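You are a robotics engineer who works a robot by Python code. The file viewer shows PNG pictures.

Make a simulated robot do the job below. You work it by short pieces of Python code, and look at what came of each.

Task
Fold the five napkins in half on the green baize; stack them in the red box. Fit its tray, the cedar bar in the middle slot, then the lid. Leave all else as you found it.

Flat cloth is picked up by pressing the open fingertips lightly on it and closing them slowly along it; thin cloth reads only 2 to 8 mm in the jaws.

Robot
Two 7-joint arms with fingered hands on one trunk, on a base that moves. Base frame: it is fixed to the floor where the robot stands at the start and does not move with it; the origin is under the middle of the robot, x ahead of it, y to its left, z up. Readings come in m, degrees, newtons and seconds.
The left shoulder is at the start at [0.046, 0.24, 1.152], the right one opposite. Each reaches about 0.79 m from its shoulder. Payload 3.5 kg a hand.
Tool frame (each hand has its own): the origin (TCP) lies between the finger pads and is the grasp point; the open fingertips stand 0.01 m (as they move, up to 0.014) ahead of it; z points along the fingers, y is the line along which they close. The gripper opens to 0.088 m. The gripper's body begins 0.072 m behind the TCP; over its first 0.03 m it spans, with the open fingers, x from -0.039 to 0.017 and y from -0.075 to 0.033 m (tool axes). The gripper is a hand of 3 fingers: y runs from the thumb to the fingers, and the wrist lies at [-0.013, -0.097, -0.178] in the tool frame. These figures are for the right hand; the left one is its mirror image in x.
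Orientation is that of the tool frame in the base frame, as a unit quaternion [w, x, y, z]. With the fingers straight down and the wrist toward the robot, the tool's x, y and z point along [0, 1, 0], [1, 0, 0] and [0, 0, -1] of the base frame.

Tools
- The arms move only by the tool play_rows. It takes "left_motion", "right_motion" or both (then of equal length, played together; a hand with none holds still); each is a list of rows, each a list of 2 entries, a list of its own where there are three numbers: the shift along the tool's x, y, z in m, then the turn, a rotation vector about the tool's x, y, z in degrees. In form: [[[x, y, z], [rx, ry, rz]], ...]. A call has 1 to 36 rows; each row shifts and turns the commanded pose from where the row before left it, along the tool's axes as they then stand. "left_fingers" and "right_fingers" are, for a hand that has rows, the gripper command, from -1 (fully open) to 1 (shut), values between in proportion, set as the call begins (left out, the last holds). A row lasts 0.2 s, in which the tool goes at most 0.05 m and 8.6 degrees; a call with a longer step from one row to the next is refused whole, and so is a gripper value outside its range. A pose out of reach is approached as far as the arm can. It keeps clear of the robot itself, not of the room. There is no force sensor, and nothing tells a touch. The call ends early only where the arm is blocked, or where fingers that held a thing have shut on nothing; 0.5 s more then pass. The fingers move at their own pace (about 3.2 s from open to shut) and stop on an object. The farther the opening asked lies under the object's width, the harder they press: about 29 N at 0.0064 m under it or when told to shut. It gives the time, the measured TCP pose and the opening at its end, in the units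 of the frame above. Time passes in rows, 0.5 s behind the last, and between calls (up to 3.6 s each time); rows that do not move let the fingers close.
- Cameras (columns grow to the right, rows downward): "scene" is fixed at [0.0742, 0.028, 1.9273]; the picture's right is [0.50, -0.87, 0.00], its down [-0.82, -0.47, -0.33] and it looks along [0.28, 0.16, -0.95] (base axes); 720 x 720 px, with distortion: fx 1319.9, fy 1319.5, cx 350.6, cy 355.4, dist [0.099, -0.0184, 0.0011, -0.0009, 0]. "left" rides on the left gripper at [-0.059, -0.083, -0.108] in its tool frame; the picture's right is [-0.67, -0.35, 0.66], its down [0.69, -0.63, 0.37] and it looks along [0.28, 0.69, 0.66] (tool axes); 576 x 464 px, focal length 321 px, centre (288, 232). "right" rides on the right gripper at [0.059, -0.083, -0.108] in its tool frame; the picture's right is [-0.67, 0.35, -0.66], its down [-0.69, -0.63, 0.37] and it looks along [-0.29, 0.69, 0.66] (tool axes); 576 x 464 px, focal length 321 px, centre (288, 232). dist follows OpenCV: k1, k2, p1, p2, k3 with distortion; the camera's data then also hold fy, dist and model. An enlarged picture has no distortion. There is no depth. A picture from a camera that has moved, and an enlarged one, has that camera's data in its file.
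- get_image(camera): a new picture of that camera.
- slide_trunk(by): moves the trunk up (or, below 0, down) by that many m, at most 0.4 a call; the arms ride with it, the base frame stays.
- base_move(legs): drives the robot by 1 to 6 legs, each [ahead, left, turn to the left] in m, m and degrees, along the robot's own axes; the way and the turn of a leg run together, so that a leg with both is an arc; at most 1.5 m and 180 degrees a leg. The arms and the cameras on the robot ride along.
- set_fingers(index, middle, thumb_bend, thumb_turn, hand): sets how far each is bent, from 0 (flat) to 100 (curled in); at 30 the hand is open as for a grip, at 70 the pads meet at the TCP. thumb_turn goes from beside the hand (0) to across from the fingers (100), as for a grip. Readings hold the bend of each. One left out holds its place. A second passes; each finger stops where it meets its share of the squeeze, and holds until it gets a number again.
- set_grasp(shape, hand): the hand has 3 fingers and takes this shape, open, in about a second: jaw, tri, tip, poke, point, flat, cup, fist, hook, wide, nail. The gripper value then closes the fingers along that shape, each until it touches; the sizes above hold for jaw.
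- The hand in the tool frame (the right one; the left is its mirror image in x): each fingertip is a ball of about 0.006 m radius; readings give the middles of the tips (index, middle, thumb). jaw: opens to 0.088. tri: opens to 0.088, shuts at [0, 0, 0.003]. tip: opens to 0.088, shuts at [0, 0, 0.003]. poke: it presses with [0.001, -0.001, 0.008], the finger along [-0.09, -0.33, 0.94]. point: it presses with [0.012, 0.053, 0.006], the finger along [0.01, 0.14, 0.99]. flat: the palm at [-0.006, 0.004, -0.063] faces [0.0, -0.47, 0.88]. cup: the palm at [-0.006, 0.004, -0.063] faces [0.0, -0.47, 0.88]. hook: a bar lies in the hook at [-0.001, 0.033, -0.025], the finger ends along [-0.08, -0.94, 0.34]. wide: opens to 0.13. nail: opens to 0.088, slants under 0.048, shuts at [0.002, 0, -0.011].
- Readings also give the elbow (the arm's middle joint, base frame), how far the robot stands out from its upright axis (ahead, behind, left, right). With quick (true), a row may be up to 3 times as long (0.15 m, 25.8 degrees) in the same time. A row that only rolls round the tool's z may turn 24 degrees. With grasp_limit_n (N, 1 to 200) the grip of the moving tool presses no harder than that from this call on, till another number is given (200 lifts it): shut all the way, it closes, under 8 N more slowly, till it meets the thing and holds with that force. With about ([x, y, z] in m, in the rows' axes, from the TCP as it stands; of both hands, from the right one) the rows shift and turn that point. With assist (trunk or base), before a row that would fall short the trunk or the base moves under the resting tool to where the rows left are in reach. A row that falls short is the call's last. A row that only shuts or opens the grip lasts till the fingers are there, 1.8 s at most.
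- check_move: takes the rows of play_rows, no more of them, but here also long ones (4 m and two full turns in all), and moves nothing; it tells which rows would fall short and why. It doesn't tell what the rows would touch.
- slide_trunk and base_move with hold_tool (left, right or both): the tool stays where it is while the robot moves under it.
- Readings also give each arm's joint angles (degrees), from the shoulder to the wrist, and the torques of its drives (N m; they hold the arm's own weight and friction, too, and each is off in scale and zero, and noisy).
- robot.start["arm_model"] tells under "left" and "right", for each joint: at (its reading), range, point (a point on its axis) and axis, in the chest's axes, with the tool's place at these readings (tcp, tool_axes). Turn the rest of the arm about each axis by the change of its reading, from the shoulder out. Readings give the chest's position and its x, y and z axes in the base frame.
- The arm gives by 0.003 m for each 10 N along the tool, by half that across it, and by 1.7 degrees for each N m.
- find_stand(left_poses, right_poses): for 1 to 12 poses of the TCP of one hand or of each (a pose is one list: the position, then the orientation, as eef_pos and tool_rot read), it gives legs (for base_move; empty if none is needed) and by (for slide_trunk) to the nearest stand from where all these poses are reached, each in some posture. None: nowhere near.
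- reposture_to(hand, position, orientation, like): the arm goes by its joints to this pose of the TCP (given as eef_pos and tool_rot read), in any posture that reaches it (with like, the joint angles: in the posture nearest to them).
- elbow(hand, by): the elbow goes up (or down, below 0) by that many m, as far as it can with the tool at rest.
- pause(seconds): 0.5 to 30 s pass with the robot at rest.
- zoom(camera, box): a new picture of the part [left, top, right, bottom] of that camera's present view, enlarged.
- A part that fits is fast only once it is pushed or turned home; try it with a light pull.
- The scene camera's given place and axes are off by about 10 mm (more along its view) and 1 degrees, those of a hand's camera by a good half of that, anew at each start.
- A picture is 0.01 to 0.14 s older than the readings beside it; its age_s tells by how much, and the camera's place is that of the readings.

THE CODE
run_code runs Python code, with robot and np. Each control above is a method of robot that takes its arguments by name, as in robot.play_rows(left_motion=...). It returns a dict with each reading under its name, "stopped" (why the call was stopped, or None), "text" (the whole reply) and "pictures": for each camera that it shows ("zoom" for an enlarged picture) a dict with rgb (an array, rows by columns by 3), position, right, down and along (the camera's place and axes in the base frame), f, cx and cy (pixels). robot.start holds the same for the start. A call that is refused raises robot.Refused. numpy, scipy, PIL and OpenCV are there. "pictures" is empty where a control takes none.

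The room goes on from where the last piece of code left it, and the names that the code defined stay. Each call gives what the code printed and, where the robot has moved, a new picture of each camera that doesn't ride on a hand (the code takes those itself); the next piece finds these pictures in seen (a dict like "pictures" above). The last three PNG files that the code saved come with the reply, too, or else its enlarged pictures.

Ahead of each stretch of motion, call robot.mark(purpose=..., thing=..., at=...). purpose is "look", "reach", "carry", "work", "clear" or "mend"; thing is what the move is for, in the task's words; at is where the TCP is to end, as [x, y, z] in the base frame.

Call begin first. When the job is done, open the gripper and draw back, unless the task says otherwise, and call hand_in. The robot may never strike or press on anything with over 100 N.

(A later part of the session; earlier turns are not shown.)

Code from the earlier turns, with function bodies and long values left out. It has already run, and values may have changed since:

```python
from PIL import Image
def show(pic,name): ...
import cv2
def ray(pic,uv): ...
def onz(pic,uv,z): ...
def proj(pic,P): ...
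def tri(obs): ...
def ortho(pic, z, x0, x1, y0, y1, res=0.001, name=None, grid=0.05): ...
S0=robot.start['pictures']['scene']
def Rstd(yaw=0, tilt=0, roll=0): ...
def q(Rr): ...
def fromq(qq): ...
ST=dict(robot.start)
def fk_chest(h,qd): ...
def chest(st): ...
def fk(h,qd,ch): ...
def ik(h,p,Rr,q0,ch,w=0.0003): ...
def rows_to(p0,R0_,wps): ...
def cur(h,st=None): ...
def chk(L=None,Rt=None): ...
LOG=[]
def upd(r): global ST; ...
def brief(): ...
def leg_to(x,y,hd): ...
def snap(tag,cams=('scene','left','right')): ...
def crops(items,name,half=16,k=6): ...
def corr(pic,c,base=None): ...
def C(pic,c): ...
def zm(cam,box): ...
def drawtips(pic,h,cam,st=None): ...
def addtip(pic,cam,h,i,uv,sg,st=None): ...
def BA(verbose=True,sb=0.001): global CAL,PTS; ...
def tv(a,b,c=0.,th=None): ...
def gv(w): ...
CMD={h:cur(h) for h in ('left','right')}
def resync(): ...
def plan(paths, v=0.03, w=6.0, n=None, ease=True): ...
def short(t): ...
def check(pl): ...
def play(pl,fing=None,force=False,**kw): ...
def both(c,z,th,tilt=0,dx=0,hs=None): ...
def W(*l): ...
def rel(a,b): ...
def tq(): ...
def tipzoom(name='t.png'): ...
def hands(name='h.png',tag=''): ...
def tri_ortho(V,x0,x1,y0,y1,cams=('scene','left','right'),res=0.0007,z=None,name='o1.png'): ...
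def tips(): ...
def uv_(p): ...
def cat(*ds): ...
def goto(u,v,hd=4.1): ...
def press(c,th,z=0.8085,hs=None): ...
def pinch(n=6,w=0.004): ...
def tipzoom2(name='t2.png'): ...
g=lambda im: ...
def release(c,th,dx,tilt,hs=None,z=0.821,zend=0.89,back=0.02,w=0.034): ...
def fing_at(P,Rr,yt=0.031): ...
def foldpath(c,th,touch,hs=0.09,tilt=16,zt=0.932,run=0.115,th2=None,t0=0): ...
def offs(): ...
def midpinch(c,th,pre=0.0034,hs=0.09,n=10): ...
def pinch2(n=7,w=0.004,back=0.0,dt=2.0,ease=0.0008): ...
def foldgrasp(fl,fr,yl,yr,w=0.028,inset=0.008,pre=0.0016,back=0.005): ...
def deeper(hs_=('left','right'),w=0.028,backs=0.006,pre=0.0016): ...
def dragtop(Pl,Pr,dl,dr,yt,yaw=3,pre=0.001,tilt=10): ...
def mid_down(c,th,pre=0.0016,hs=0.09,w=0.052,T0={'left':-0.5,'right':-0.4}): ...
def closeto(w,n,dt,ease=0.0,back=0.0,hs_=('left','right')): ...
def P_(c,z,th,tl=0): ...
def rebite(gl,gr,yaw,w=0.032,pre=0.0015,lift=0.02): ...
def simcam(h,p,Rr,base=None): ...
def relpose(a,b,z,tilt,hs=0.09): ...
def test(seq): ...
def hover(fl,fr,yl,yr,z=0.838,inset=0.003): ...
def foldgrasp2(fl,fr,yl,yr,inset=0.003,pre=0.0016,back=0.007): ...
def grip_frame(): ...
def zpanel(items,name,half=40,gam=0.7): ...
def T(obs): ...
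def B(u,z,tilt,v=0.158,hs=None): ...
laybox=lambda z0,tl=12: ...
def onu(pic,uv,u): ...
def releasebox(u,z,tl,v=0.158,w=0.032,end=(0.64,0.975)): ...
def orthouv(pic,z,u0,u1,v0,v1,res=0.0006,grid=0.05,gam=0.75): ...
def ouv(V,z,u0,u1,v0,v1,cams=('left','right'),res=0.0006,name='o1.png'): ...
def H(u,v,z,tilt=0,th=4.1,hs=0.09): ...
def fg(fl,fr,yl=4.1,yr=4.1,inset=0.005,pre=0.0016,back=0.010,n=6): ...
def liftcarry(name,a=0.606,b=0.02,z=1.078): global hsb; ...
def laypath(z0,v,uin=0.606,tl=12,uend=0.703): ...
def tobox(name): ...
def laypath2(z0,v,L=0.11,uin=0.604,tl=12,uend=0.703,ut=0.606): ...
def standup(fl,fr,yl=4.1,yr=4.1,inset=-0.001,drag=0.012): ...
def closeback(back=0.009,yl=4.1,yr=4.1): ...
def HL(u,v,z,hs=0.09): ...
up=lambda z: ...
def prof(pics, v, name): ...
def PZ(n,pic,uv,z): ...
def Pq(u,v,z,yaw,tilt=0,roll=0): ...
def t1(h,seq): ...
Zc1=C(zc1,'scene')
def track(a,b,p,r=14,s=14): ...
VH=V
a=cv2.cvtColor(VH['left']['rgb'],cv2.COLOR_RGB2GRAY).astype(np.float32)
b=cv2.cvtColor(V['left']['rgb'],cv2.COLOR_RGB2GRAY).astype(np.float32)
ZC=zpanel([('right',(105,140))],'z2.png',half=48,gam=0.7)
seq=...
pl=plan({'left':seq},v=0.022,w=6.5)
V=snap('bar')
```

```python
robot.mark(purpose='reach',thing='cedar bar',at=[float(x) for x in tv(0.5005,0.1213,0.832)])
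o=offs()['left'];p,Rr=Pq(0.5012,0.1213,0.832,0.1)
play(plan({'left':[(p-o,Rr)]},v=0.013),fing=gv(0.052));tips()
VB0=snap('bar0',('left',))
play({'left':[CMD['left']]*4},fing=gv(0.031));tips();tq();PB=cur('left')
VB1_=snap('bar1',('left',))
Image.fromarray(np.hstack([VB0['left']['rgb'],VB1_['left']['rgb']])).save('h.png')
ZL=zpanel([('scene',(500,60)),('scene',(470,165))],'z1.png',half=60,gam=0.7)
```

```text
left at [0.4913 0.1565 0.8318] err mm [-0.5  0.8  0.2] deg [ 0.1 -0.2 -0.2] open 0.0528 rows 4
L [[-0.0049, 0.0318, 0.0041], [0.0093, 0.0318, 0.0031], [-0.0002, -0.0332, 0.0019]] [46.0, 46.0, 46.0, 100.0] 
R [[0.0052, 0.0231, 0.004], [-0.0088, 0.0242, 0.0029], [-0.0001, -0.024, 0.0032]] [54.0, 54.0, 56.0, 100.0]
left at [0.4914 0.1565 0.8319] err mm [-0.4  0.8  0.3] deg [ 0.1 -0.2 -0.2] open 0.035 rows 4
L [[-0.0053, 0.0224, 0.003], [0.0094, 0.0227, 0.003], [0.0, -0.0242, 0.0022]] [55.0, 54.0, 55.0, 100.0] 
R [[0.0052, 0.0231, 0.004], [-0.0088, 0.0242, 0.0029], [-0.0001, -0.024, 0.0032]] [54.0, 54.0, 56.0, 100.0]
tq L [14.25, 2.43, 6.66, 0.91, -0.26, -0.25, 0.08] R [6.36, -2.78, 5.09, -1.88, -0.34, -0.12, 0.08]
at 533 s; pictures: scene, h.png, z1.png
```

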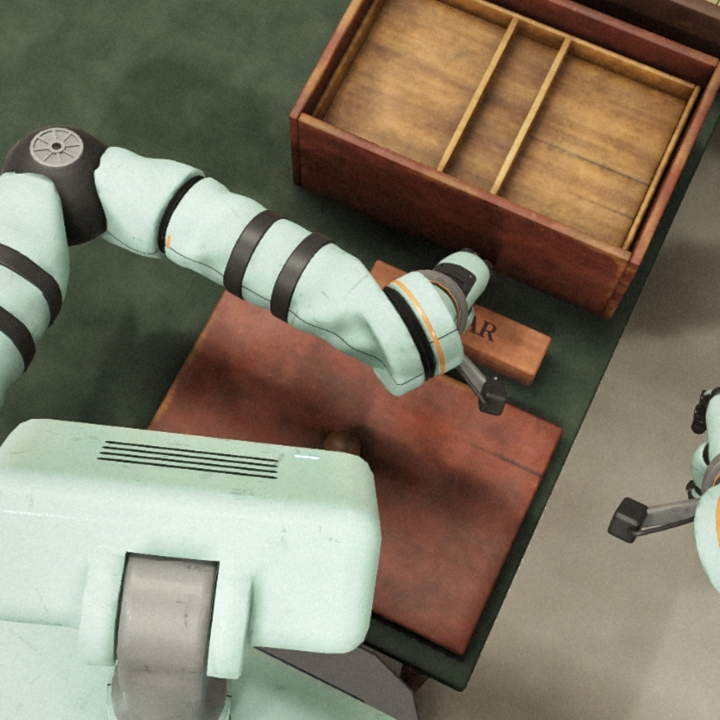

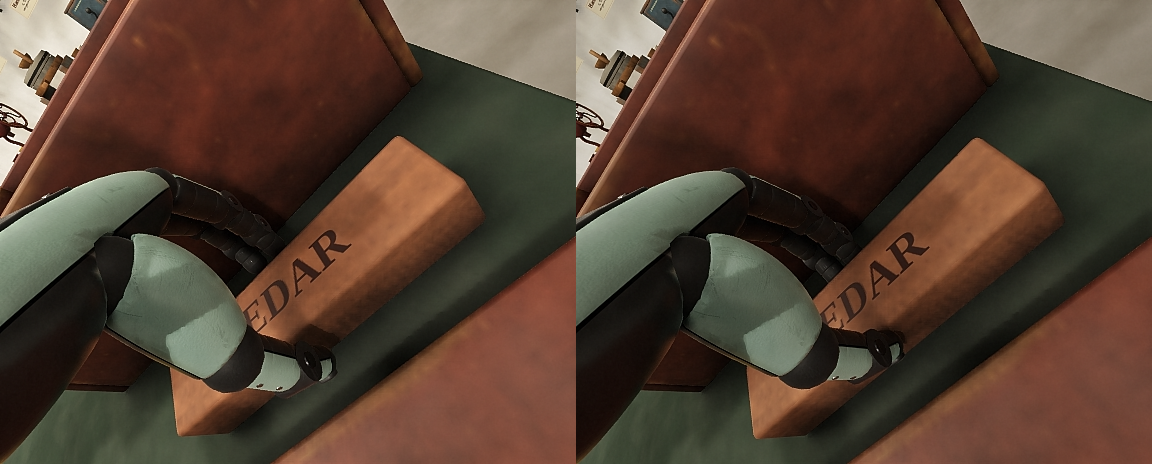

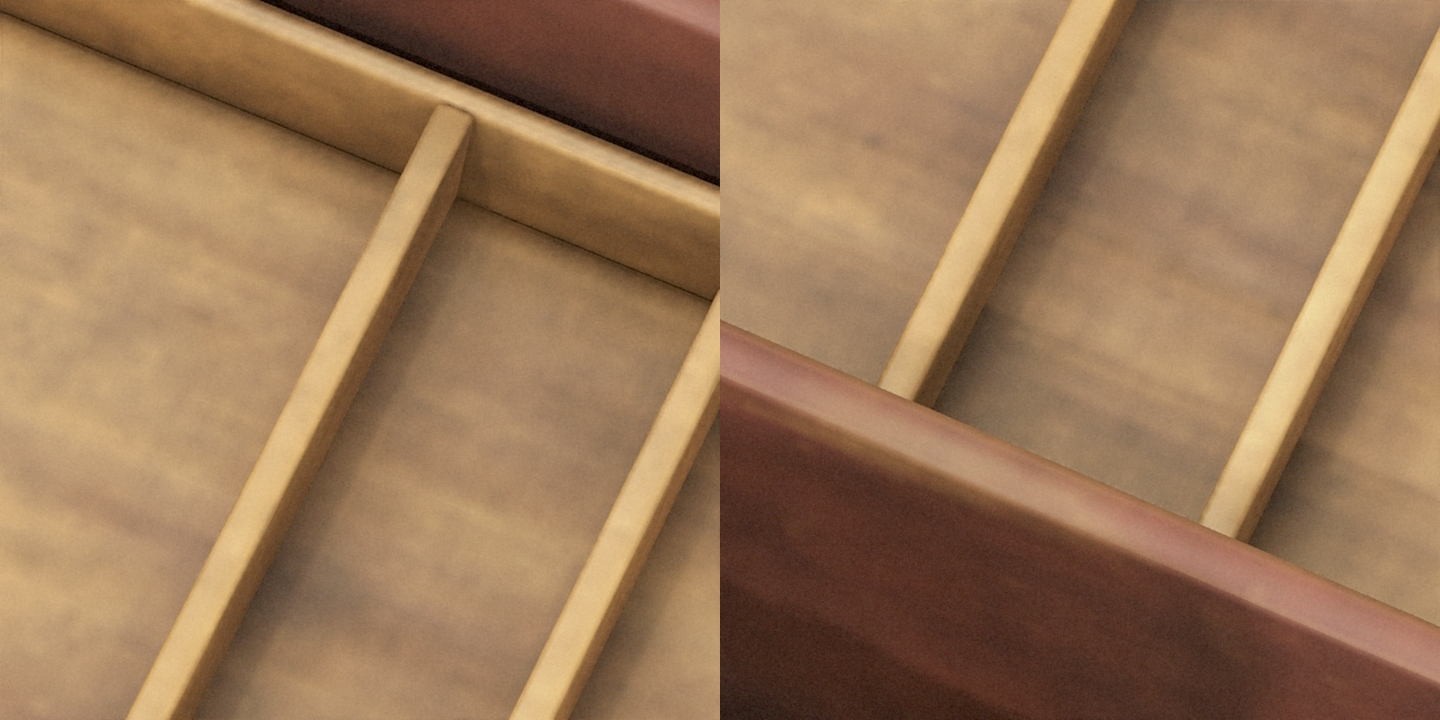

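```python
for n,pic,uv in [('L div far inner',ZL[0],(473,117)),('L div far outer',ZL[0],(441,104)),('L div near inner',ZL[1],(196,399)),('L div near outer',ZL[1],(158,385)),('R div near inner',ZL[1],(481,523)),('R div inner far',ZL[0],(719,291))]: PZ(n,pic,uv,0.9015)
seq=[Pq(0.499,0.1213,0.88,0),Pq(0.50,0.123,0.955,-2),Pq(0.54,0.132,0.985,-25),Pq(0.62,0.149,0.988,-66),Pq(0.6698,0.157,0.972,-89.4),Pq(0.6698,0.157,0.945,-89.4)]
pl=plan({'left':seq},v=0.022,w=6);print(check(pl),len(pl['left']))
robot.mark(purpose='carry',thing='cedar bar',at=[float(x) for x in tv(0.6698,0.157,0.945)])
play(pl);tips();print(uv_(cur('left')[0]))
V=snap('barover');Image.fromarray(np.hstack([VB1_['left']['rgb'],V['left']['rgb']])).save('h.png')
ZL2=zpanel([('scene',(530,55)),('scene',(475,160))],'z1.png',half=60,gam=0.7)
ZL3=zpanel([('left',(440,170)),('left',(215,410))],'z2.png',half=70,gam=0.7)
```

```text
L div far inner [0.7577 0.1814]
L div far outer [0.7577 0.1866]
L div near inner [0.5908 0.1797]
L div near outer [0.5905 0.1855]
R div near inner [0.5907 0.1352]
R div inner far [0.7462 0.1369]
every row is in reach 25
left at [0.6562 0.2058 0.945 ] err mm [-0.7  1.3  0. ] deg [ 0.1 -0.2  0.1] open 0.0338 rows 25
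L [[-0.0056, 0.0213, 0.0021], [0.01, 0.0231, 0.0026], [0.0, -0.0242, 0.0022]] [55.0, 55.0, 55.0, 100.0] 
R [[0.0052, 0.0231, 0.004], [-0.0088, 0.0242, 0.0029], [-0.0001, -0.024, 0.0032]] [54.0, 54.0, 56.0, 100.0]
[0.6692 0.1584]
at 539 s; pictures: scene, h.png, z1.png, z2.png
```

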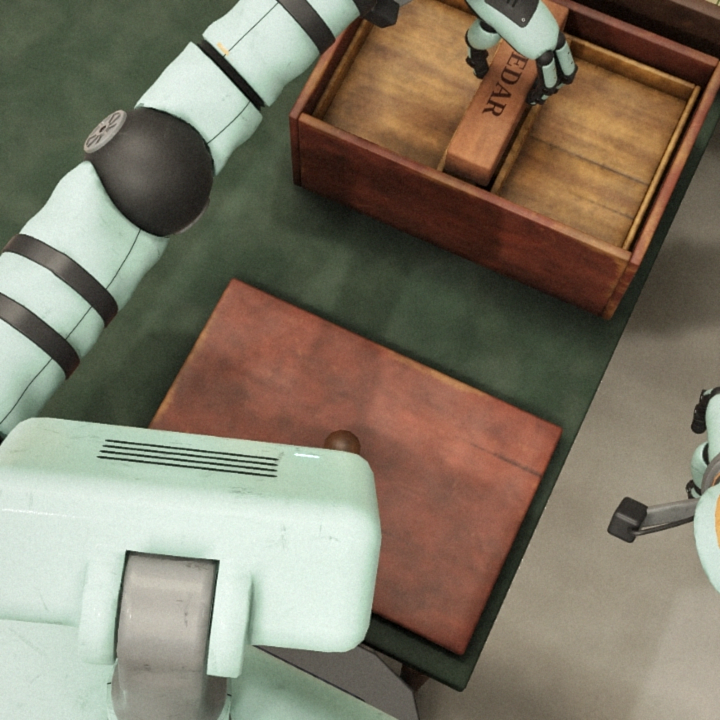

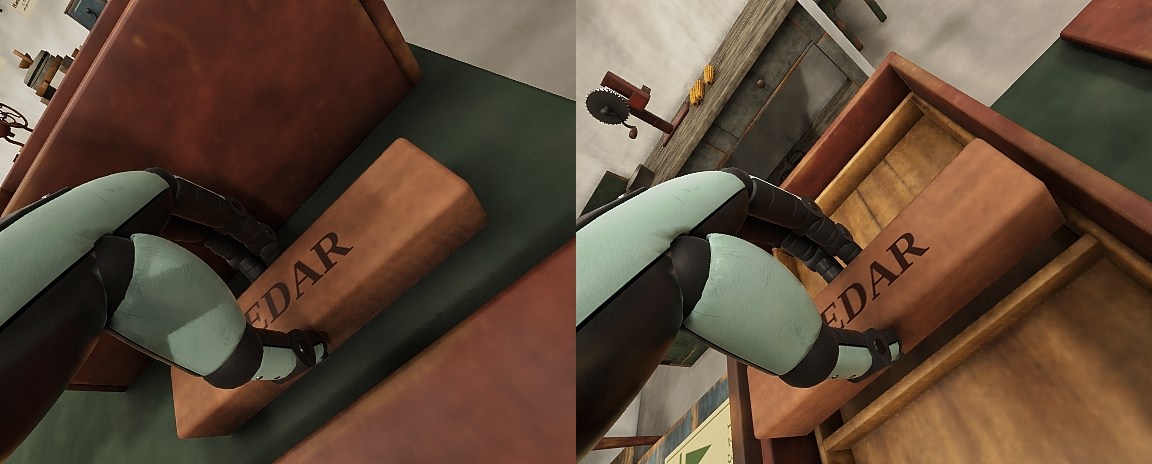

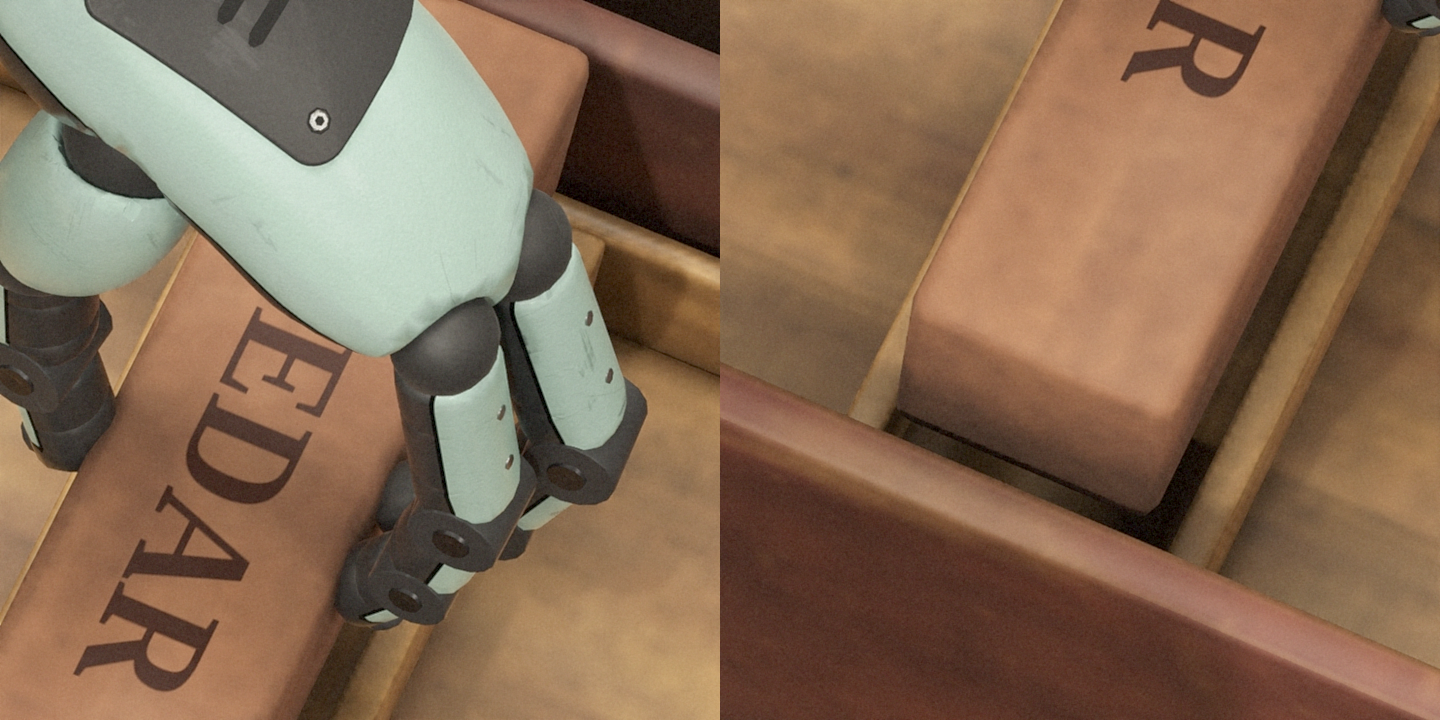

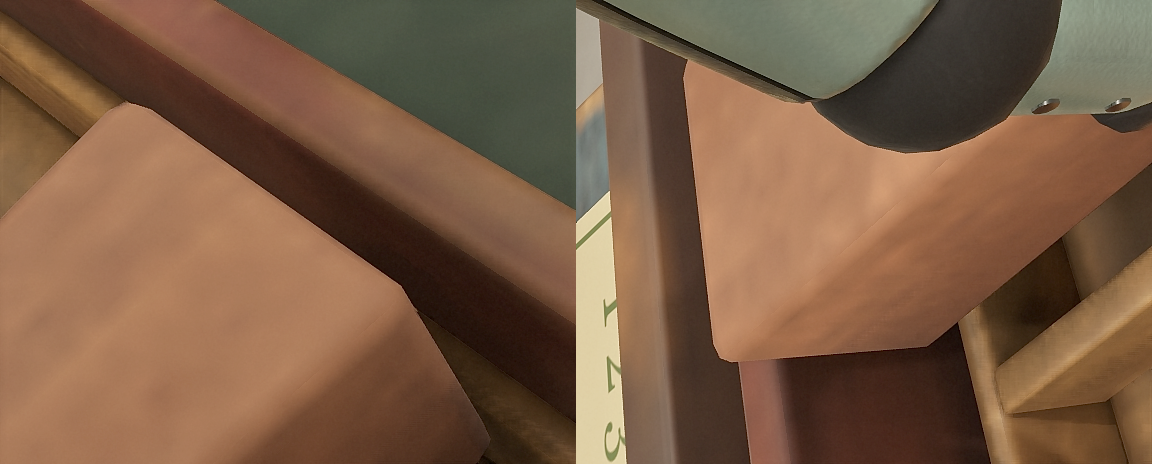

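```python
V=snap('bar_hover')
Image.fromarray(V['scene']['rgb']).save('s.png')
Image.fromarray(np.hstack([V['left']['rgb'],V['right']['rgb']])).save('h.png')
print(cur('left'),uv_(cur('left')[0]),CMD['left'][0],uv_(CMD['left'][0]))
```

```text
(array([0.6562, 0.2058, 0.945 ]), Rotation.from_matrix(array([[ 0.9965,  0.0839,  0.0039],
                            [ 0.0839, -0.9965,  0.0022],
                            [ 0.0041, -0.0018, -1.    ]]))) [0.6692 0.1584] [0.6569 0.2045 0.945 ] [0.6698 0.157 ]
at 539 s; pictures: s.png, h.png
```

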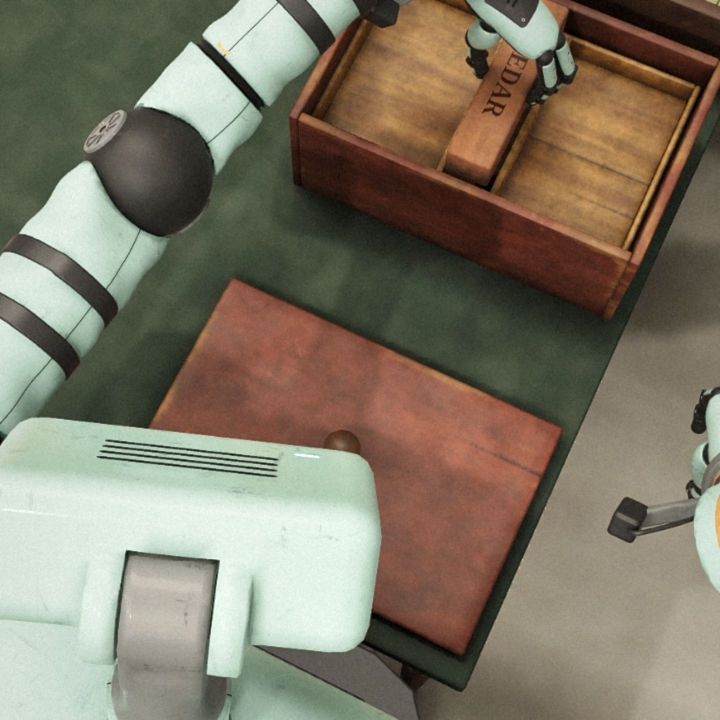

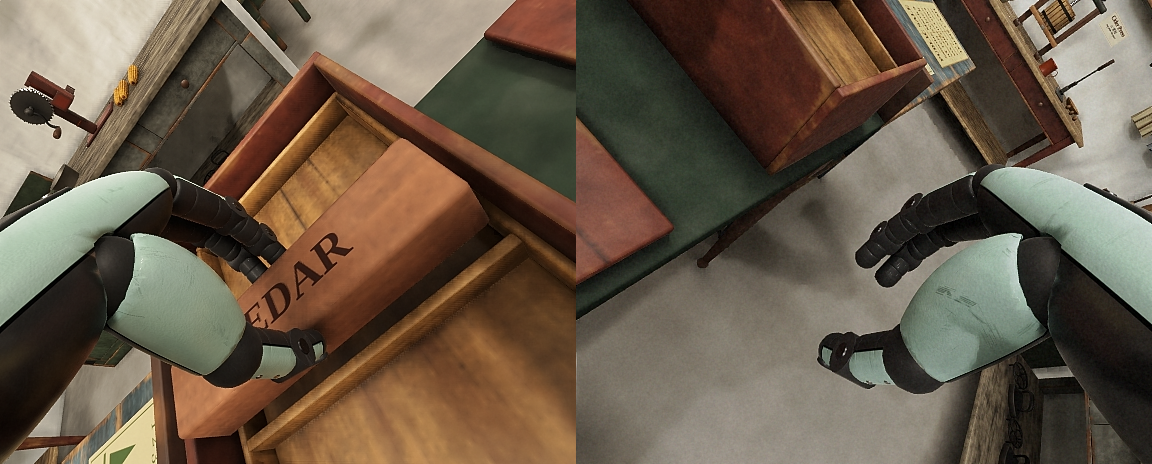

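```python
Za=zpanel([('scene',(470,165)),('scene',(550,35))],'za.png',half=40)
Zb=zpanel([('left',(480,210)),('left',(225,415))],'zb.png',half=60)
```

```text
at 539 s; pictures: za.png, zb.png
```

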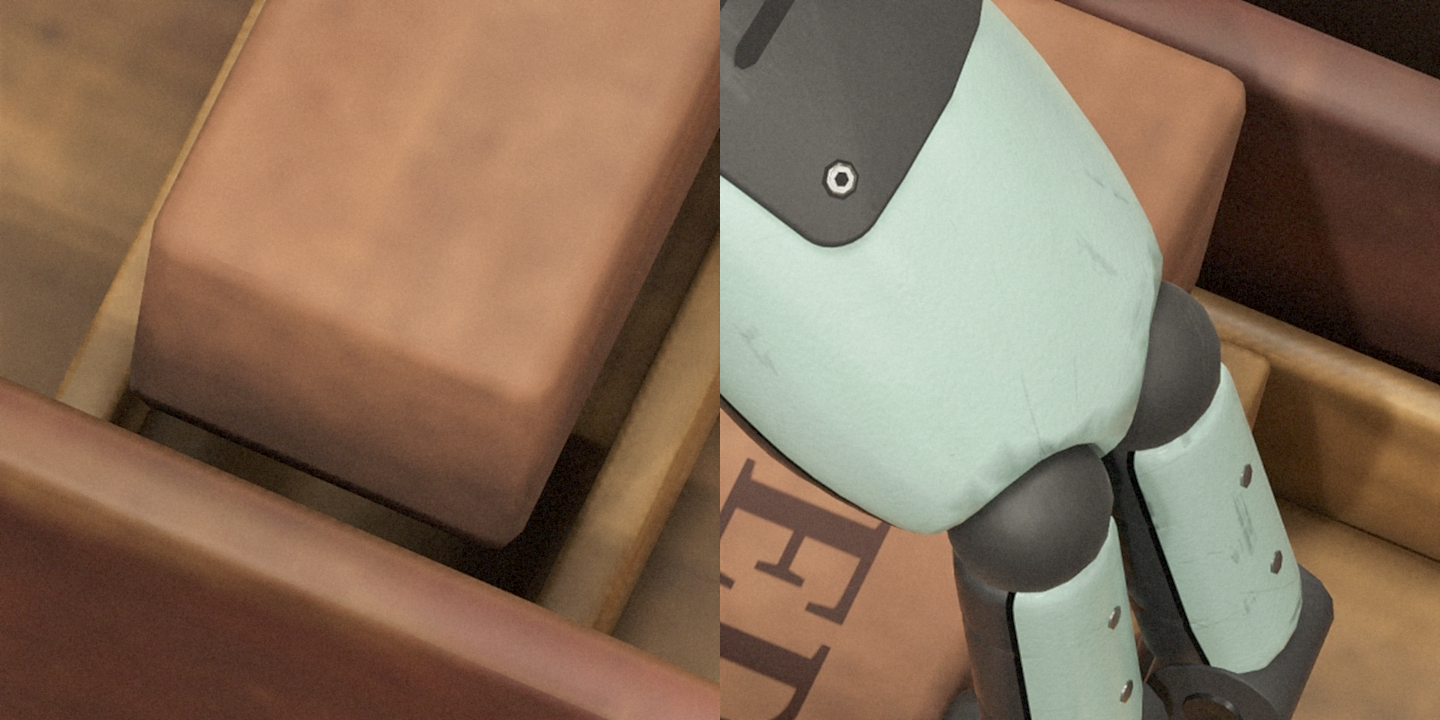

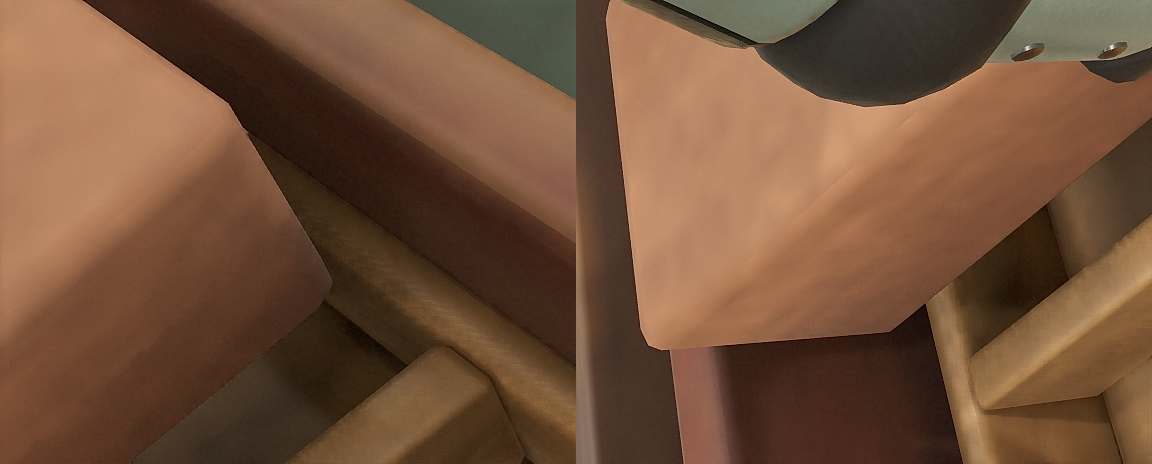

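```python
print('scene')
PZ('bar near bottom +v',Za[0],(128,392),0.917)
PZ('bar near bottom -v',Za[0],(510,548),0.917)
PZ('bar near top +v',Za[0],(152,232),0.951)
PZ('bar near top -v',Za[0],(548,398),0.951)
PZ('bar far top -v',Za[1],(1245-720,80),0.951)
for zz in (0.9025,):
    PZ('div -v inner',Za[0],(540,598),zz);PZ('div -v inner',Za[0],(718,245),zz)
    PZ('div +v inner',Za[0],(108,420),zz);PZ('div +v outer',Za[0],(58,398),zz);PZ('div +v outer',Za[0],(252,2),zz)
print('left')
PZ('bar near bottom +v',Zb[0],(333,288),0.916)
PZ('bar near top +v',Zb[0],(235,110),0.950)
PZ('bar far bottom +v',Zb[1],(892-576,332),0.916)
PZ('bar far top +v',Zb[1],(650-576,348),0.950)
PZ('bar far top -v',Zb[1],(607-576,5),0.950)
PZ('div +v inner near end',Zb[0],(432,347),0.9025)
PZ('div +v inner',Zb[0],(287,462),0.9025)
PZ('div +v inner far end',Zb[1],(972-576,355),0.9025)
PZ('div +v inner',Zb[1],(1150-576,217),0.9025)
print('tri near bottom +v'); T([(Za[0],(128,392)),(Zb[0],(333,288))])
print('tri near top +v'); T([(Za[0],(152,232)),(Zb[0],(235,110))])
```

```text
scene
bar near bottom +v [0.5861 0.1774]
bar near bottom -v [0.587  0.1386]
bar near top +v [0.5846 0.1771]
bar near top -v [0.5851 0.1379]
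bar far top -v [0.7523 0.1403]
div -v inner [0.5908 0.1355]
div -v inner [0.6326 0.1354]
div +v inner [0.5899 0.18  ]
div +v outer [0.59   0.1853]
div +v outer [0.6369 0.1862]
left
bar near bottom +v [0.5864 0.179 ]
bar near top +v [0.5863 0.1807]
bar far bottom +v [0.7537 0.1815]
bar far top +v [0.7501 0.1827]
bar far top -v [0.7513 0.1457]
div +v inner near end [0.5833 0.1825]
div +v inner [0.5983 0.1827]
div +v inner far end [0.756  0.1837]
div +v inner [0.7242 0.1837]
tri near bottom +v
u,v,z [0.5867 0.1781 0.915 ] [0.0006, 0.0006]
tri near top +v
u,v,z [0.5862 0.1782 0.9468] [0.0008, 0.0008]
at 539 s; pictures: none, as the robot has not moved
```

```python
robot.mark(purpose='carry',thing='cedar bar',at=[float(x) for x in tv(0.6700,0.1567,0.9125)])
pl=plan({'left':[Pq(0.6700,0.1567,0.9125,-89.4)]},v=0.007)
r=play(pl)
print(uv_(cur('left')[0]));tips()
Zc=zpanel([('left',(480,210)),('left',(225,415)),('left',(310,345)),('left',(265,260))],'zb.png',half=60)
```

```text
left at [0.6559 0.2057 0.912 ] err mm [-1.2  1.5 -0.5] deg [ 0.1 -0.2  0.1] open 0.0338 rows 6
[0.6689 0.1583]
L [[-0.0056, 0.0213, 0.0021], [0.01, 0.0231, 0.0026], [0.0, -0.0242, 0.0022]] [55.0, 55.0, 55.0, 100.0] 
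R [[0.0052, 0.0231, 0.004], [-0.0088, 0.0242, 0.0029], [-0.0001, -0.024, 0.0032]] [54.0, 54.0, 56.0, 100.0]
at 541 s; pictures: scene, zb.png
```

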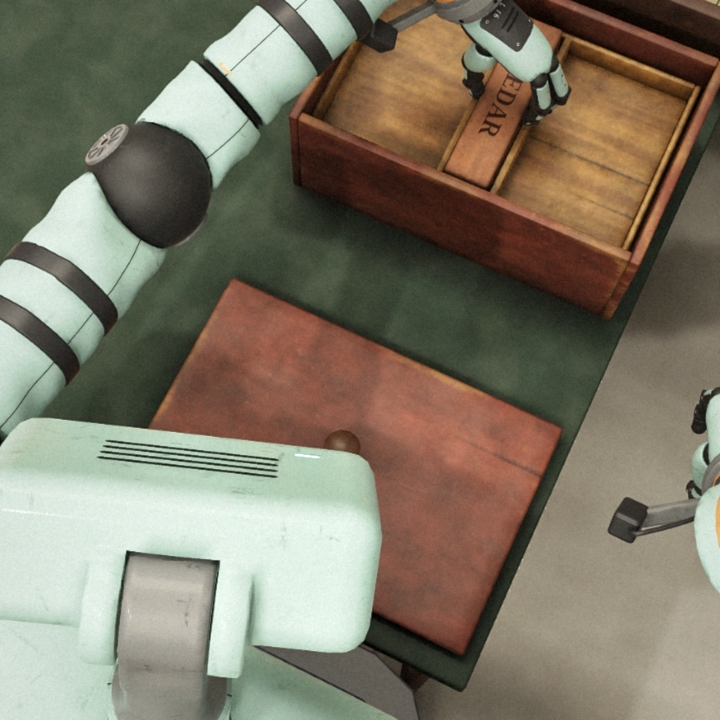

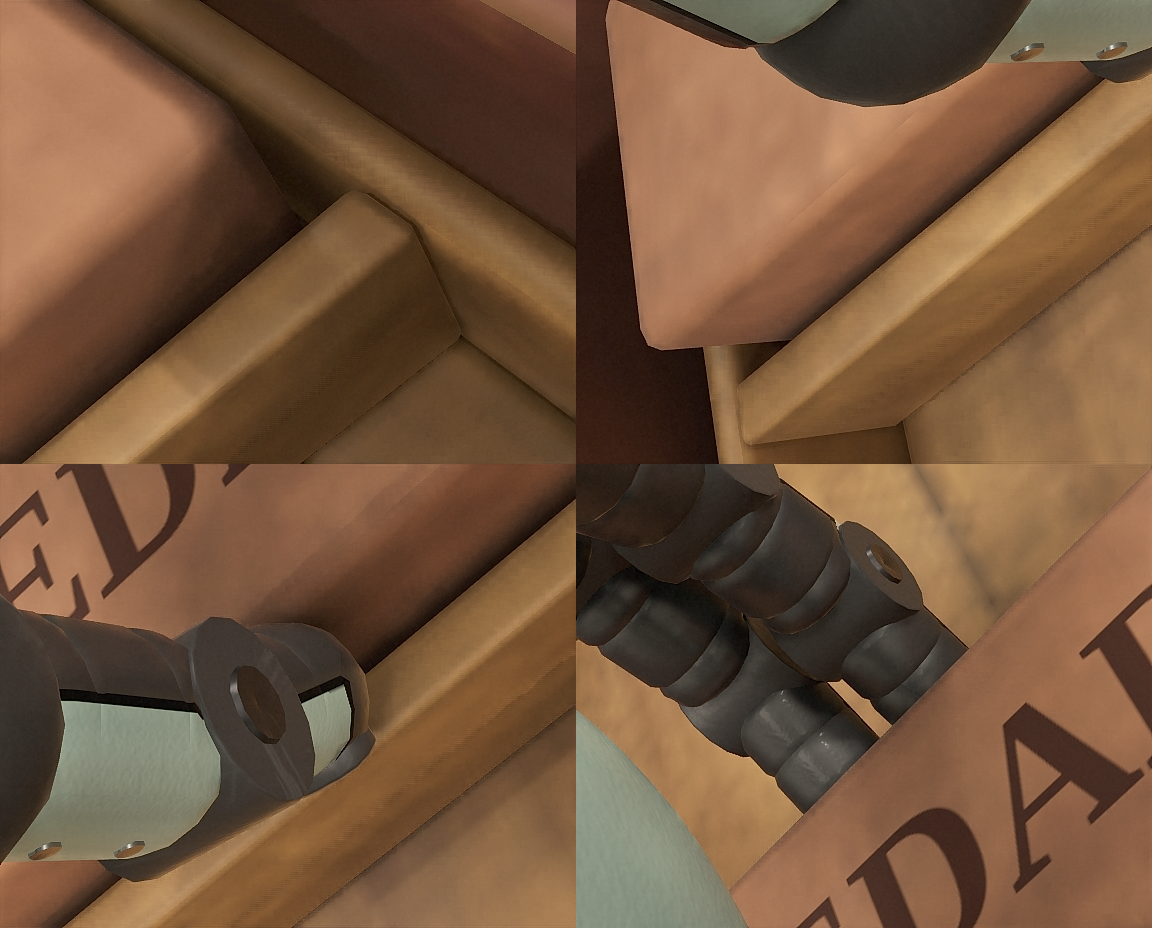

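```python
print(len(LOG));print([(i,o['tag'],[c for c in ('scene','left','right') if c in o]) for i,o in enumerate(LOG)][-60:])
print(type(S0), S0.keys() if isinstance(S0,dict) else '')
Zd=zpanel([('scene',(235,285)),('scene',(555,432)),('scene',(460,645)),('scene',(342,445))],'za.png',half=30)
```

```text
160
[(100, '', ['left', 'right']), (101, '', ['left', 'right']), (102, 'box', ['scene', 'left', 'right']), (103, '', ['left', 'right']), (104, '', ['left', 'right']), (105, '', ['left', 'right']), (106, '', ['left', 'right']), (107, '', ['left', 'right']), (108, '', ['left', 'right']), (109, '', ['left', 'right']), (110, '', ['left', 'right']), (111, '', ['left', 'right']), (112, '', ['left', 'right']), (113, '', ['left', 'right']), (114, '', ['left', 'right']), (115, '', ['left', 'right']), (116, '', ['left', 'right']), (117, '', ['left', 'right']), (118, '', ['left', 'right']), (119, '', ['left', 'right']), (120, '', ['left', 'right']), (121, 'box', ['scene', 'left', 'right']), (122, '', ['left', 'right']), (123, '', ['left', 'right']), (124, '', ['left', 'right']), (125, '', ['left', 'right']), (126, '', ['left', 'right']), (127, '', ['left', 'right']), (128, '', ['left', 'right']), (129, '', ['left', 'right']), (130, '', ['left', 'right']), (131, '', ['left', 'right']), (132, 'box', ['scene', 'left', 'right']), (133, '', ['left', 'right']), (134, '', ['left', 'right']), (135, '', ['left', 'right']), (136, '', ['left', 'right']), (137, '', ['left', 'right']), (138, '', ['left', 'right']), (139, '', ['left', 'right']), (140, '', ['left', 'right']), (141, '', ['left', 'right']), (142, 'p', ['scene', 'left', 'right']), (143, '', ['left', 'right']), (144, 'box', ['scene', 'left', 'right']), (145, 'p', ['scene', 'left', 'right']), (146, '', ['left', 'right']), (147, 'stack',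 ['scene', 'left', 'right']), (148, 'tray', ['scene', 'left', 'right']), (149, '', ['left', 'right']), (150, 'traygrip', ['scene', 'left']), (151, 'traylift', ['scene', 'left', 'right']), (152, 'trayover', ['scene', 'left', 'right']), (153, 'trayin', ['scene', 'left', 'right']), (154, 'trayseat', ['scene', 'left', 'right']), (155, 'bar', ['scene', 'left', 'right']), (156, 'bar0', ['left']), (157, 'bar1', ['left']), (158, 'barover', ['scene', 'left', 'right']), (159, 'bar_hover', ['scene', 'left', 'right'])]
<class 'dict'> dict_keys(['position', 'right', 'down', 'along', 'f', 'cx', 'cy', 'fy', 'dist', 'model', 'age_s', 'rgb'])
at 541 s; pictures: za.png
```

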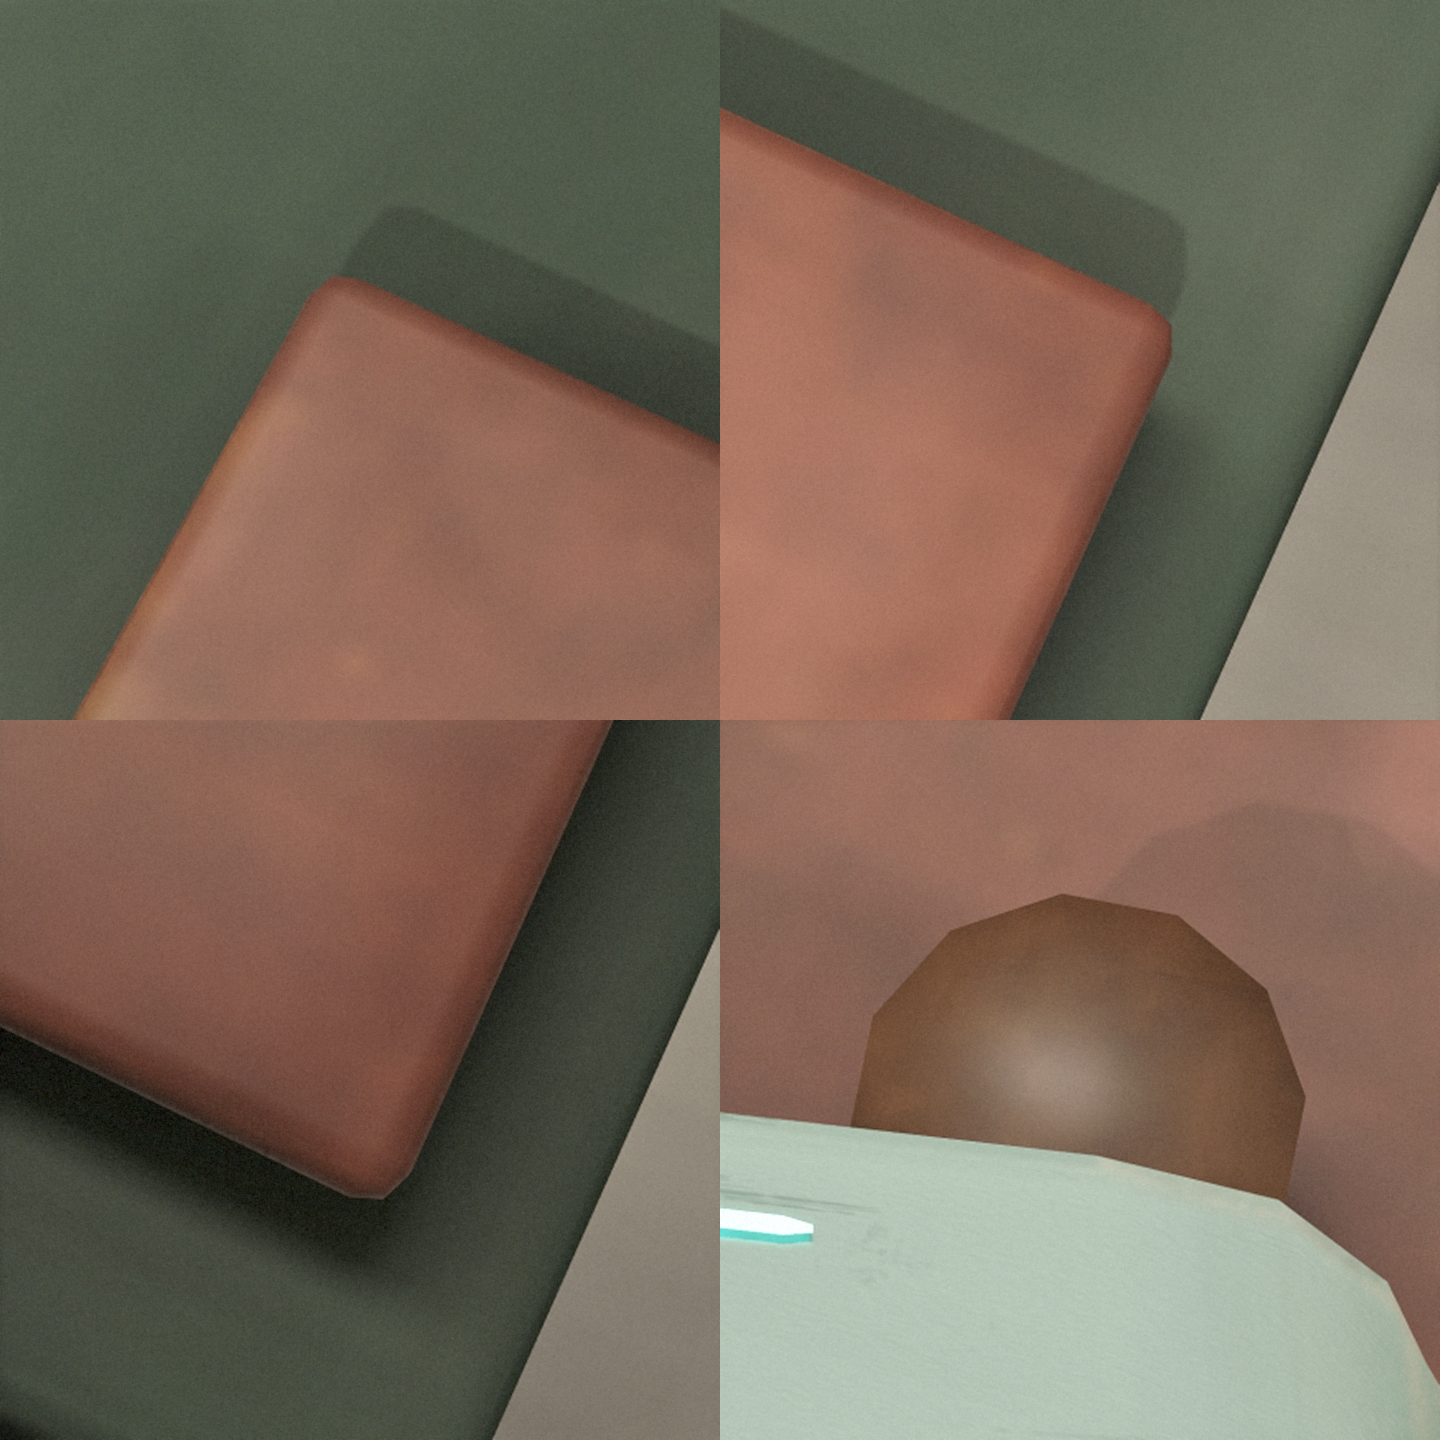

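```python
K0=tv(0.347,0.16,0.83)
c=[]
for i,o in enumerate(LOG):
    for cam in ('left','right'):
        if cam in o:
            pic=C(o[cam],cam);d=K0-np.array(pic['position'])
            if d@np.array(pic['along'])<=0.03: continue
            m=proj(pic,K0[None])[0]
            if 15<m[0]<561 and 15<m[1]<449: c.append((np.linalg.norm(d),i,cam,m,np.degrees(np.arcsin(-d[2]/np.linalg.norm(d)))))
c.sort(key=lambda x:x[0]);print([(round(a,2),i,cam,m.round(),round(e)) for a,i,cam,m,e in c[:30]])
tiles=[]
for a,i,cam,m,e in c[:20]:
    im=LOG[i][cam]['rgb'];M=np.array([[4,0,140-4*m[0]],[0,4,140-4*m[1]]],float)
    t=cv2.warpAffine(np.ascontiguousarray(im),M,(280,280),flags=cv2.INTER_CUBIC);t=np.clip(255*(t/255.)**0.7,0,255).astype(np.uint8);cv2.putText(t,f'{i}{cam[0]}',(3,15),0,0.5,(255,255,255),1);tiles.append(t)
while len(tiles)%5: tiles.append(np.zeros_like(tiles[0]))
Image.fromarray(np.vstack([np.hstack(tiles[i:i+5]) for i in range(0,len(tiles),5)])).save('k.png')
```

```text
[(np.float64(0.35), 1, 'right', array([267., 422.]), 53)]
at 541 s; pictures: k.png
```

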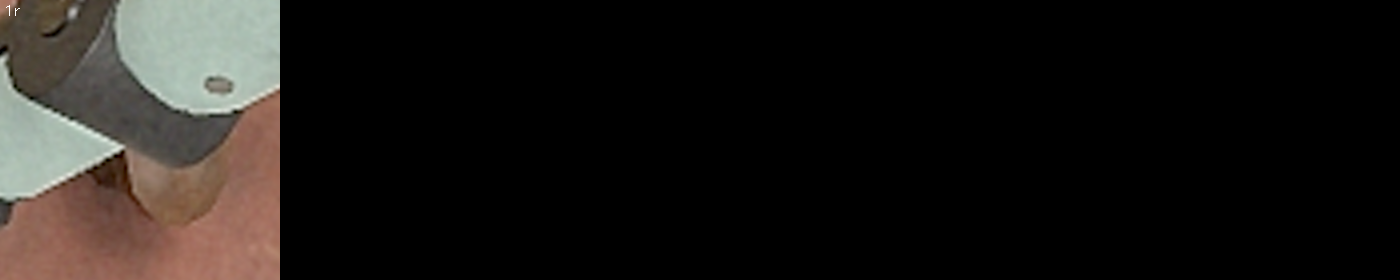

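```python
Image.fromarray(np.hstack([LOG[1]['right']['rgb'],LOG[0]['right']['rgb'] if 'right' in LOG[0] else LOG[1]['left']['rgb']])).save('k.png')
V=hands('h.png','barin')
Image.fromarray(S0['rgb']).save('s0.png')
```

```text
at 541 s; pictures: k.png, h.png, s0.png
```

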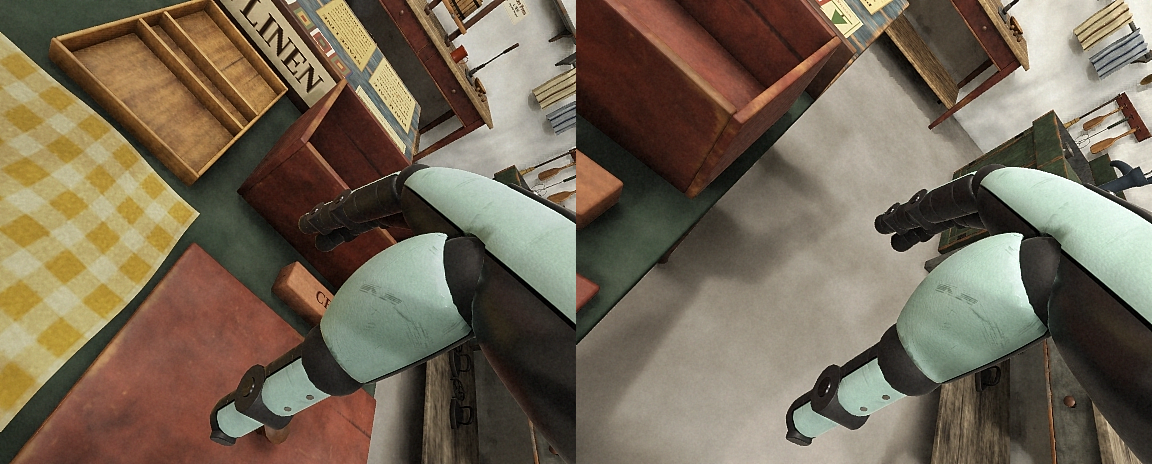

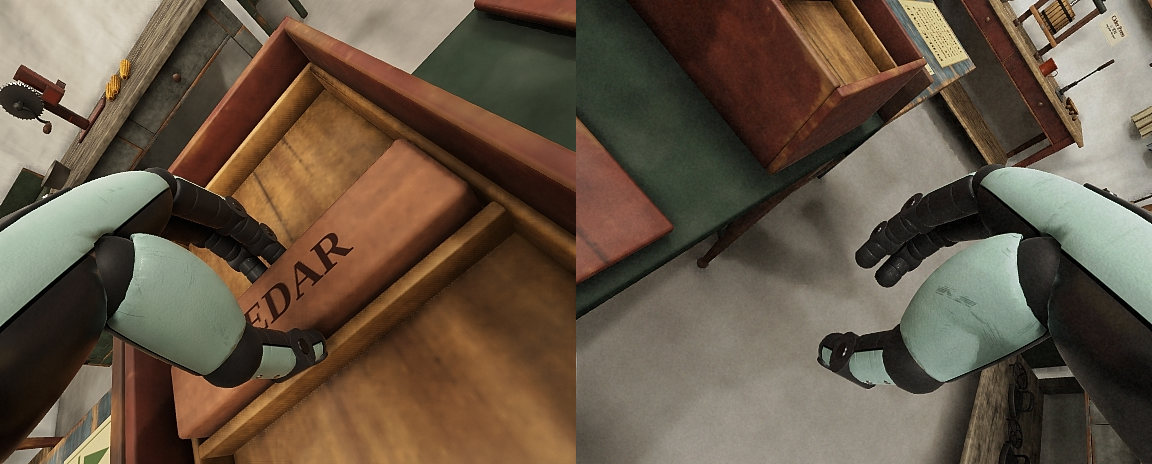

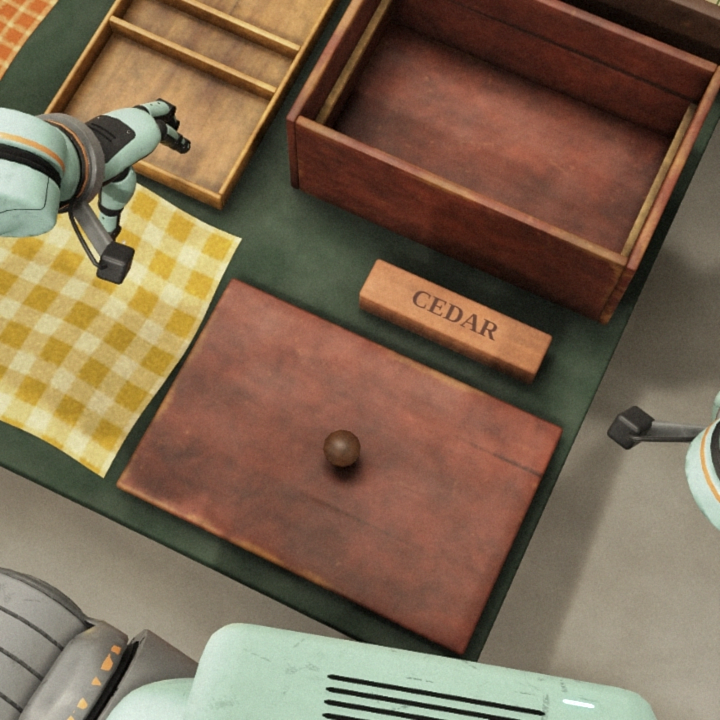

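```python
Ze=zpanel([('left',(505,20)),('right',(70,235))],'zb.png',half=50,gam=0.55)
```

```text
at 541 s; pictures: zb.png
```

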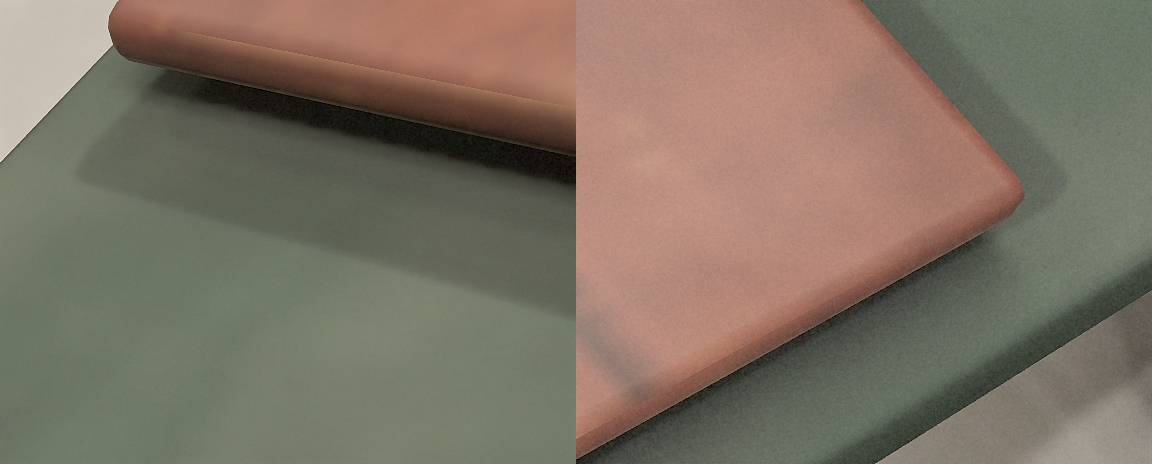

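```python
x=T([(Zd[1],(1168-720,330)),(Ze[1],(1023-576,197)),(Ze[0],(110,28))])
T([(Zd[1],(1168-720,330)),(Ze[1],(1023-576,197))])
T([(Zd[1],(1168-720,330)),(Ze[0],(110,28))])
zl=x[2]
def line_uv(pic,a,b,z): return uv_(onz(pic,a,z)),uv_(onz(pic,b,z))
print('far edge', line_uv(Zd[0],(360,280),(718,443),zl), line_uv(Zd[1],(2,108),(428,303),zl))
print('right edge', line_uv(Zd[1],(450,362),(293,718),zl), line_uv(Zd[2],(612,2),(412,452),zl))
print('near edge', line_uv(Zd[2],(2,306),(350,476),zl))
print('left edge', line_uv(Zd[0],(312,292),(78,718),zl))
# knob
kc=(1078-720,1120-720)
for z in (0.83,0.84,0.85,0.86): 
    print(z,uv_(onz(Zd[3],kc,z)), np.linalg.norm(onz(Zd[3],(1305-720,1097-720),z)-onz(Zd[3],(852-720,1140-720),z)))
T([(Zd[3],kc),(C(LOG[1]['right'],'right'),(267+(180-140)/4,422+(165-140)/4))])
```

```text
u,v,z [ 0.4537 -0.0036  0.8134] [0.0004, 0.0005, 0.0002]
u,v,z [ 0.4524 -0.0038  0.8164] [0.0002, 0.0002]
u,v,z [ 0.4537 -0.0039  0.8131] [0.0, 0.0]
far edge (array([0.4552, 0.3168]), array([0.4552, 0.2866])) (array([0.4549, 0.0317]), array([ 0.4548, -0.0019]))
right edge (array([ 0.4514, -0.005 ]), array([ 0.422 , -0.0052])) (array([ 0.2773, -0.0048]), array([ 0.2435, -0.0049]))
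near edge (array([0.2402, 0.0243]), array([ 0.2402, -0.0018]))
left edge (array([0.4527, 0.3196]), array([0.4146, 0.3193]))
0.83 [0.3504 0.1585] 0.03228574826672624
0.84 [0.3479 0.1573] 0.031988221391794865
0.85 [0.3454 0.1561] 0.03169069451686356
0.86 [0.3429 0.1549] 0.03139316764193226
u,v,z [0.3454 0.1568 0.843 ] [0.0017, 0.0017]
at 541 s; pictures: none, as the robot has not moved
```

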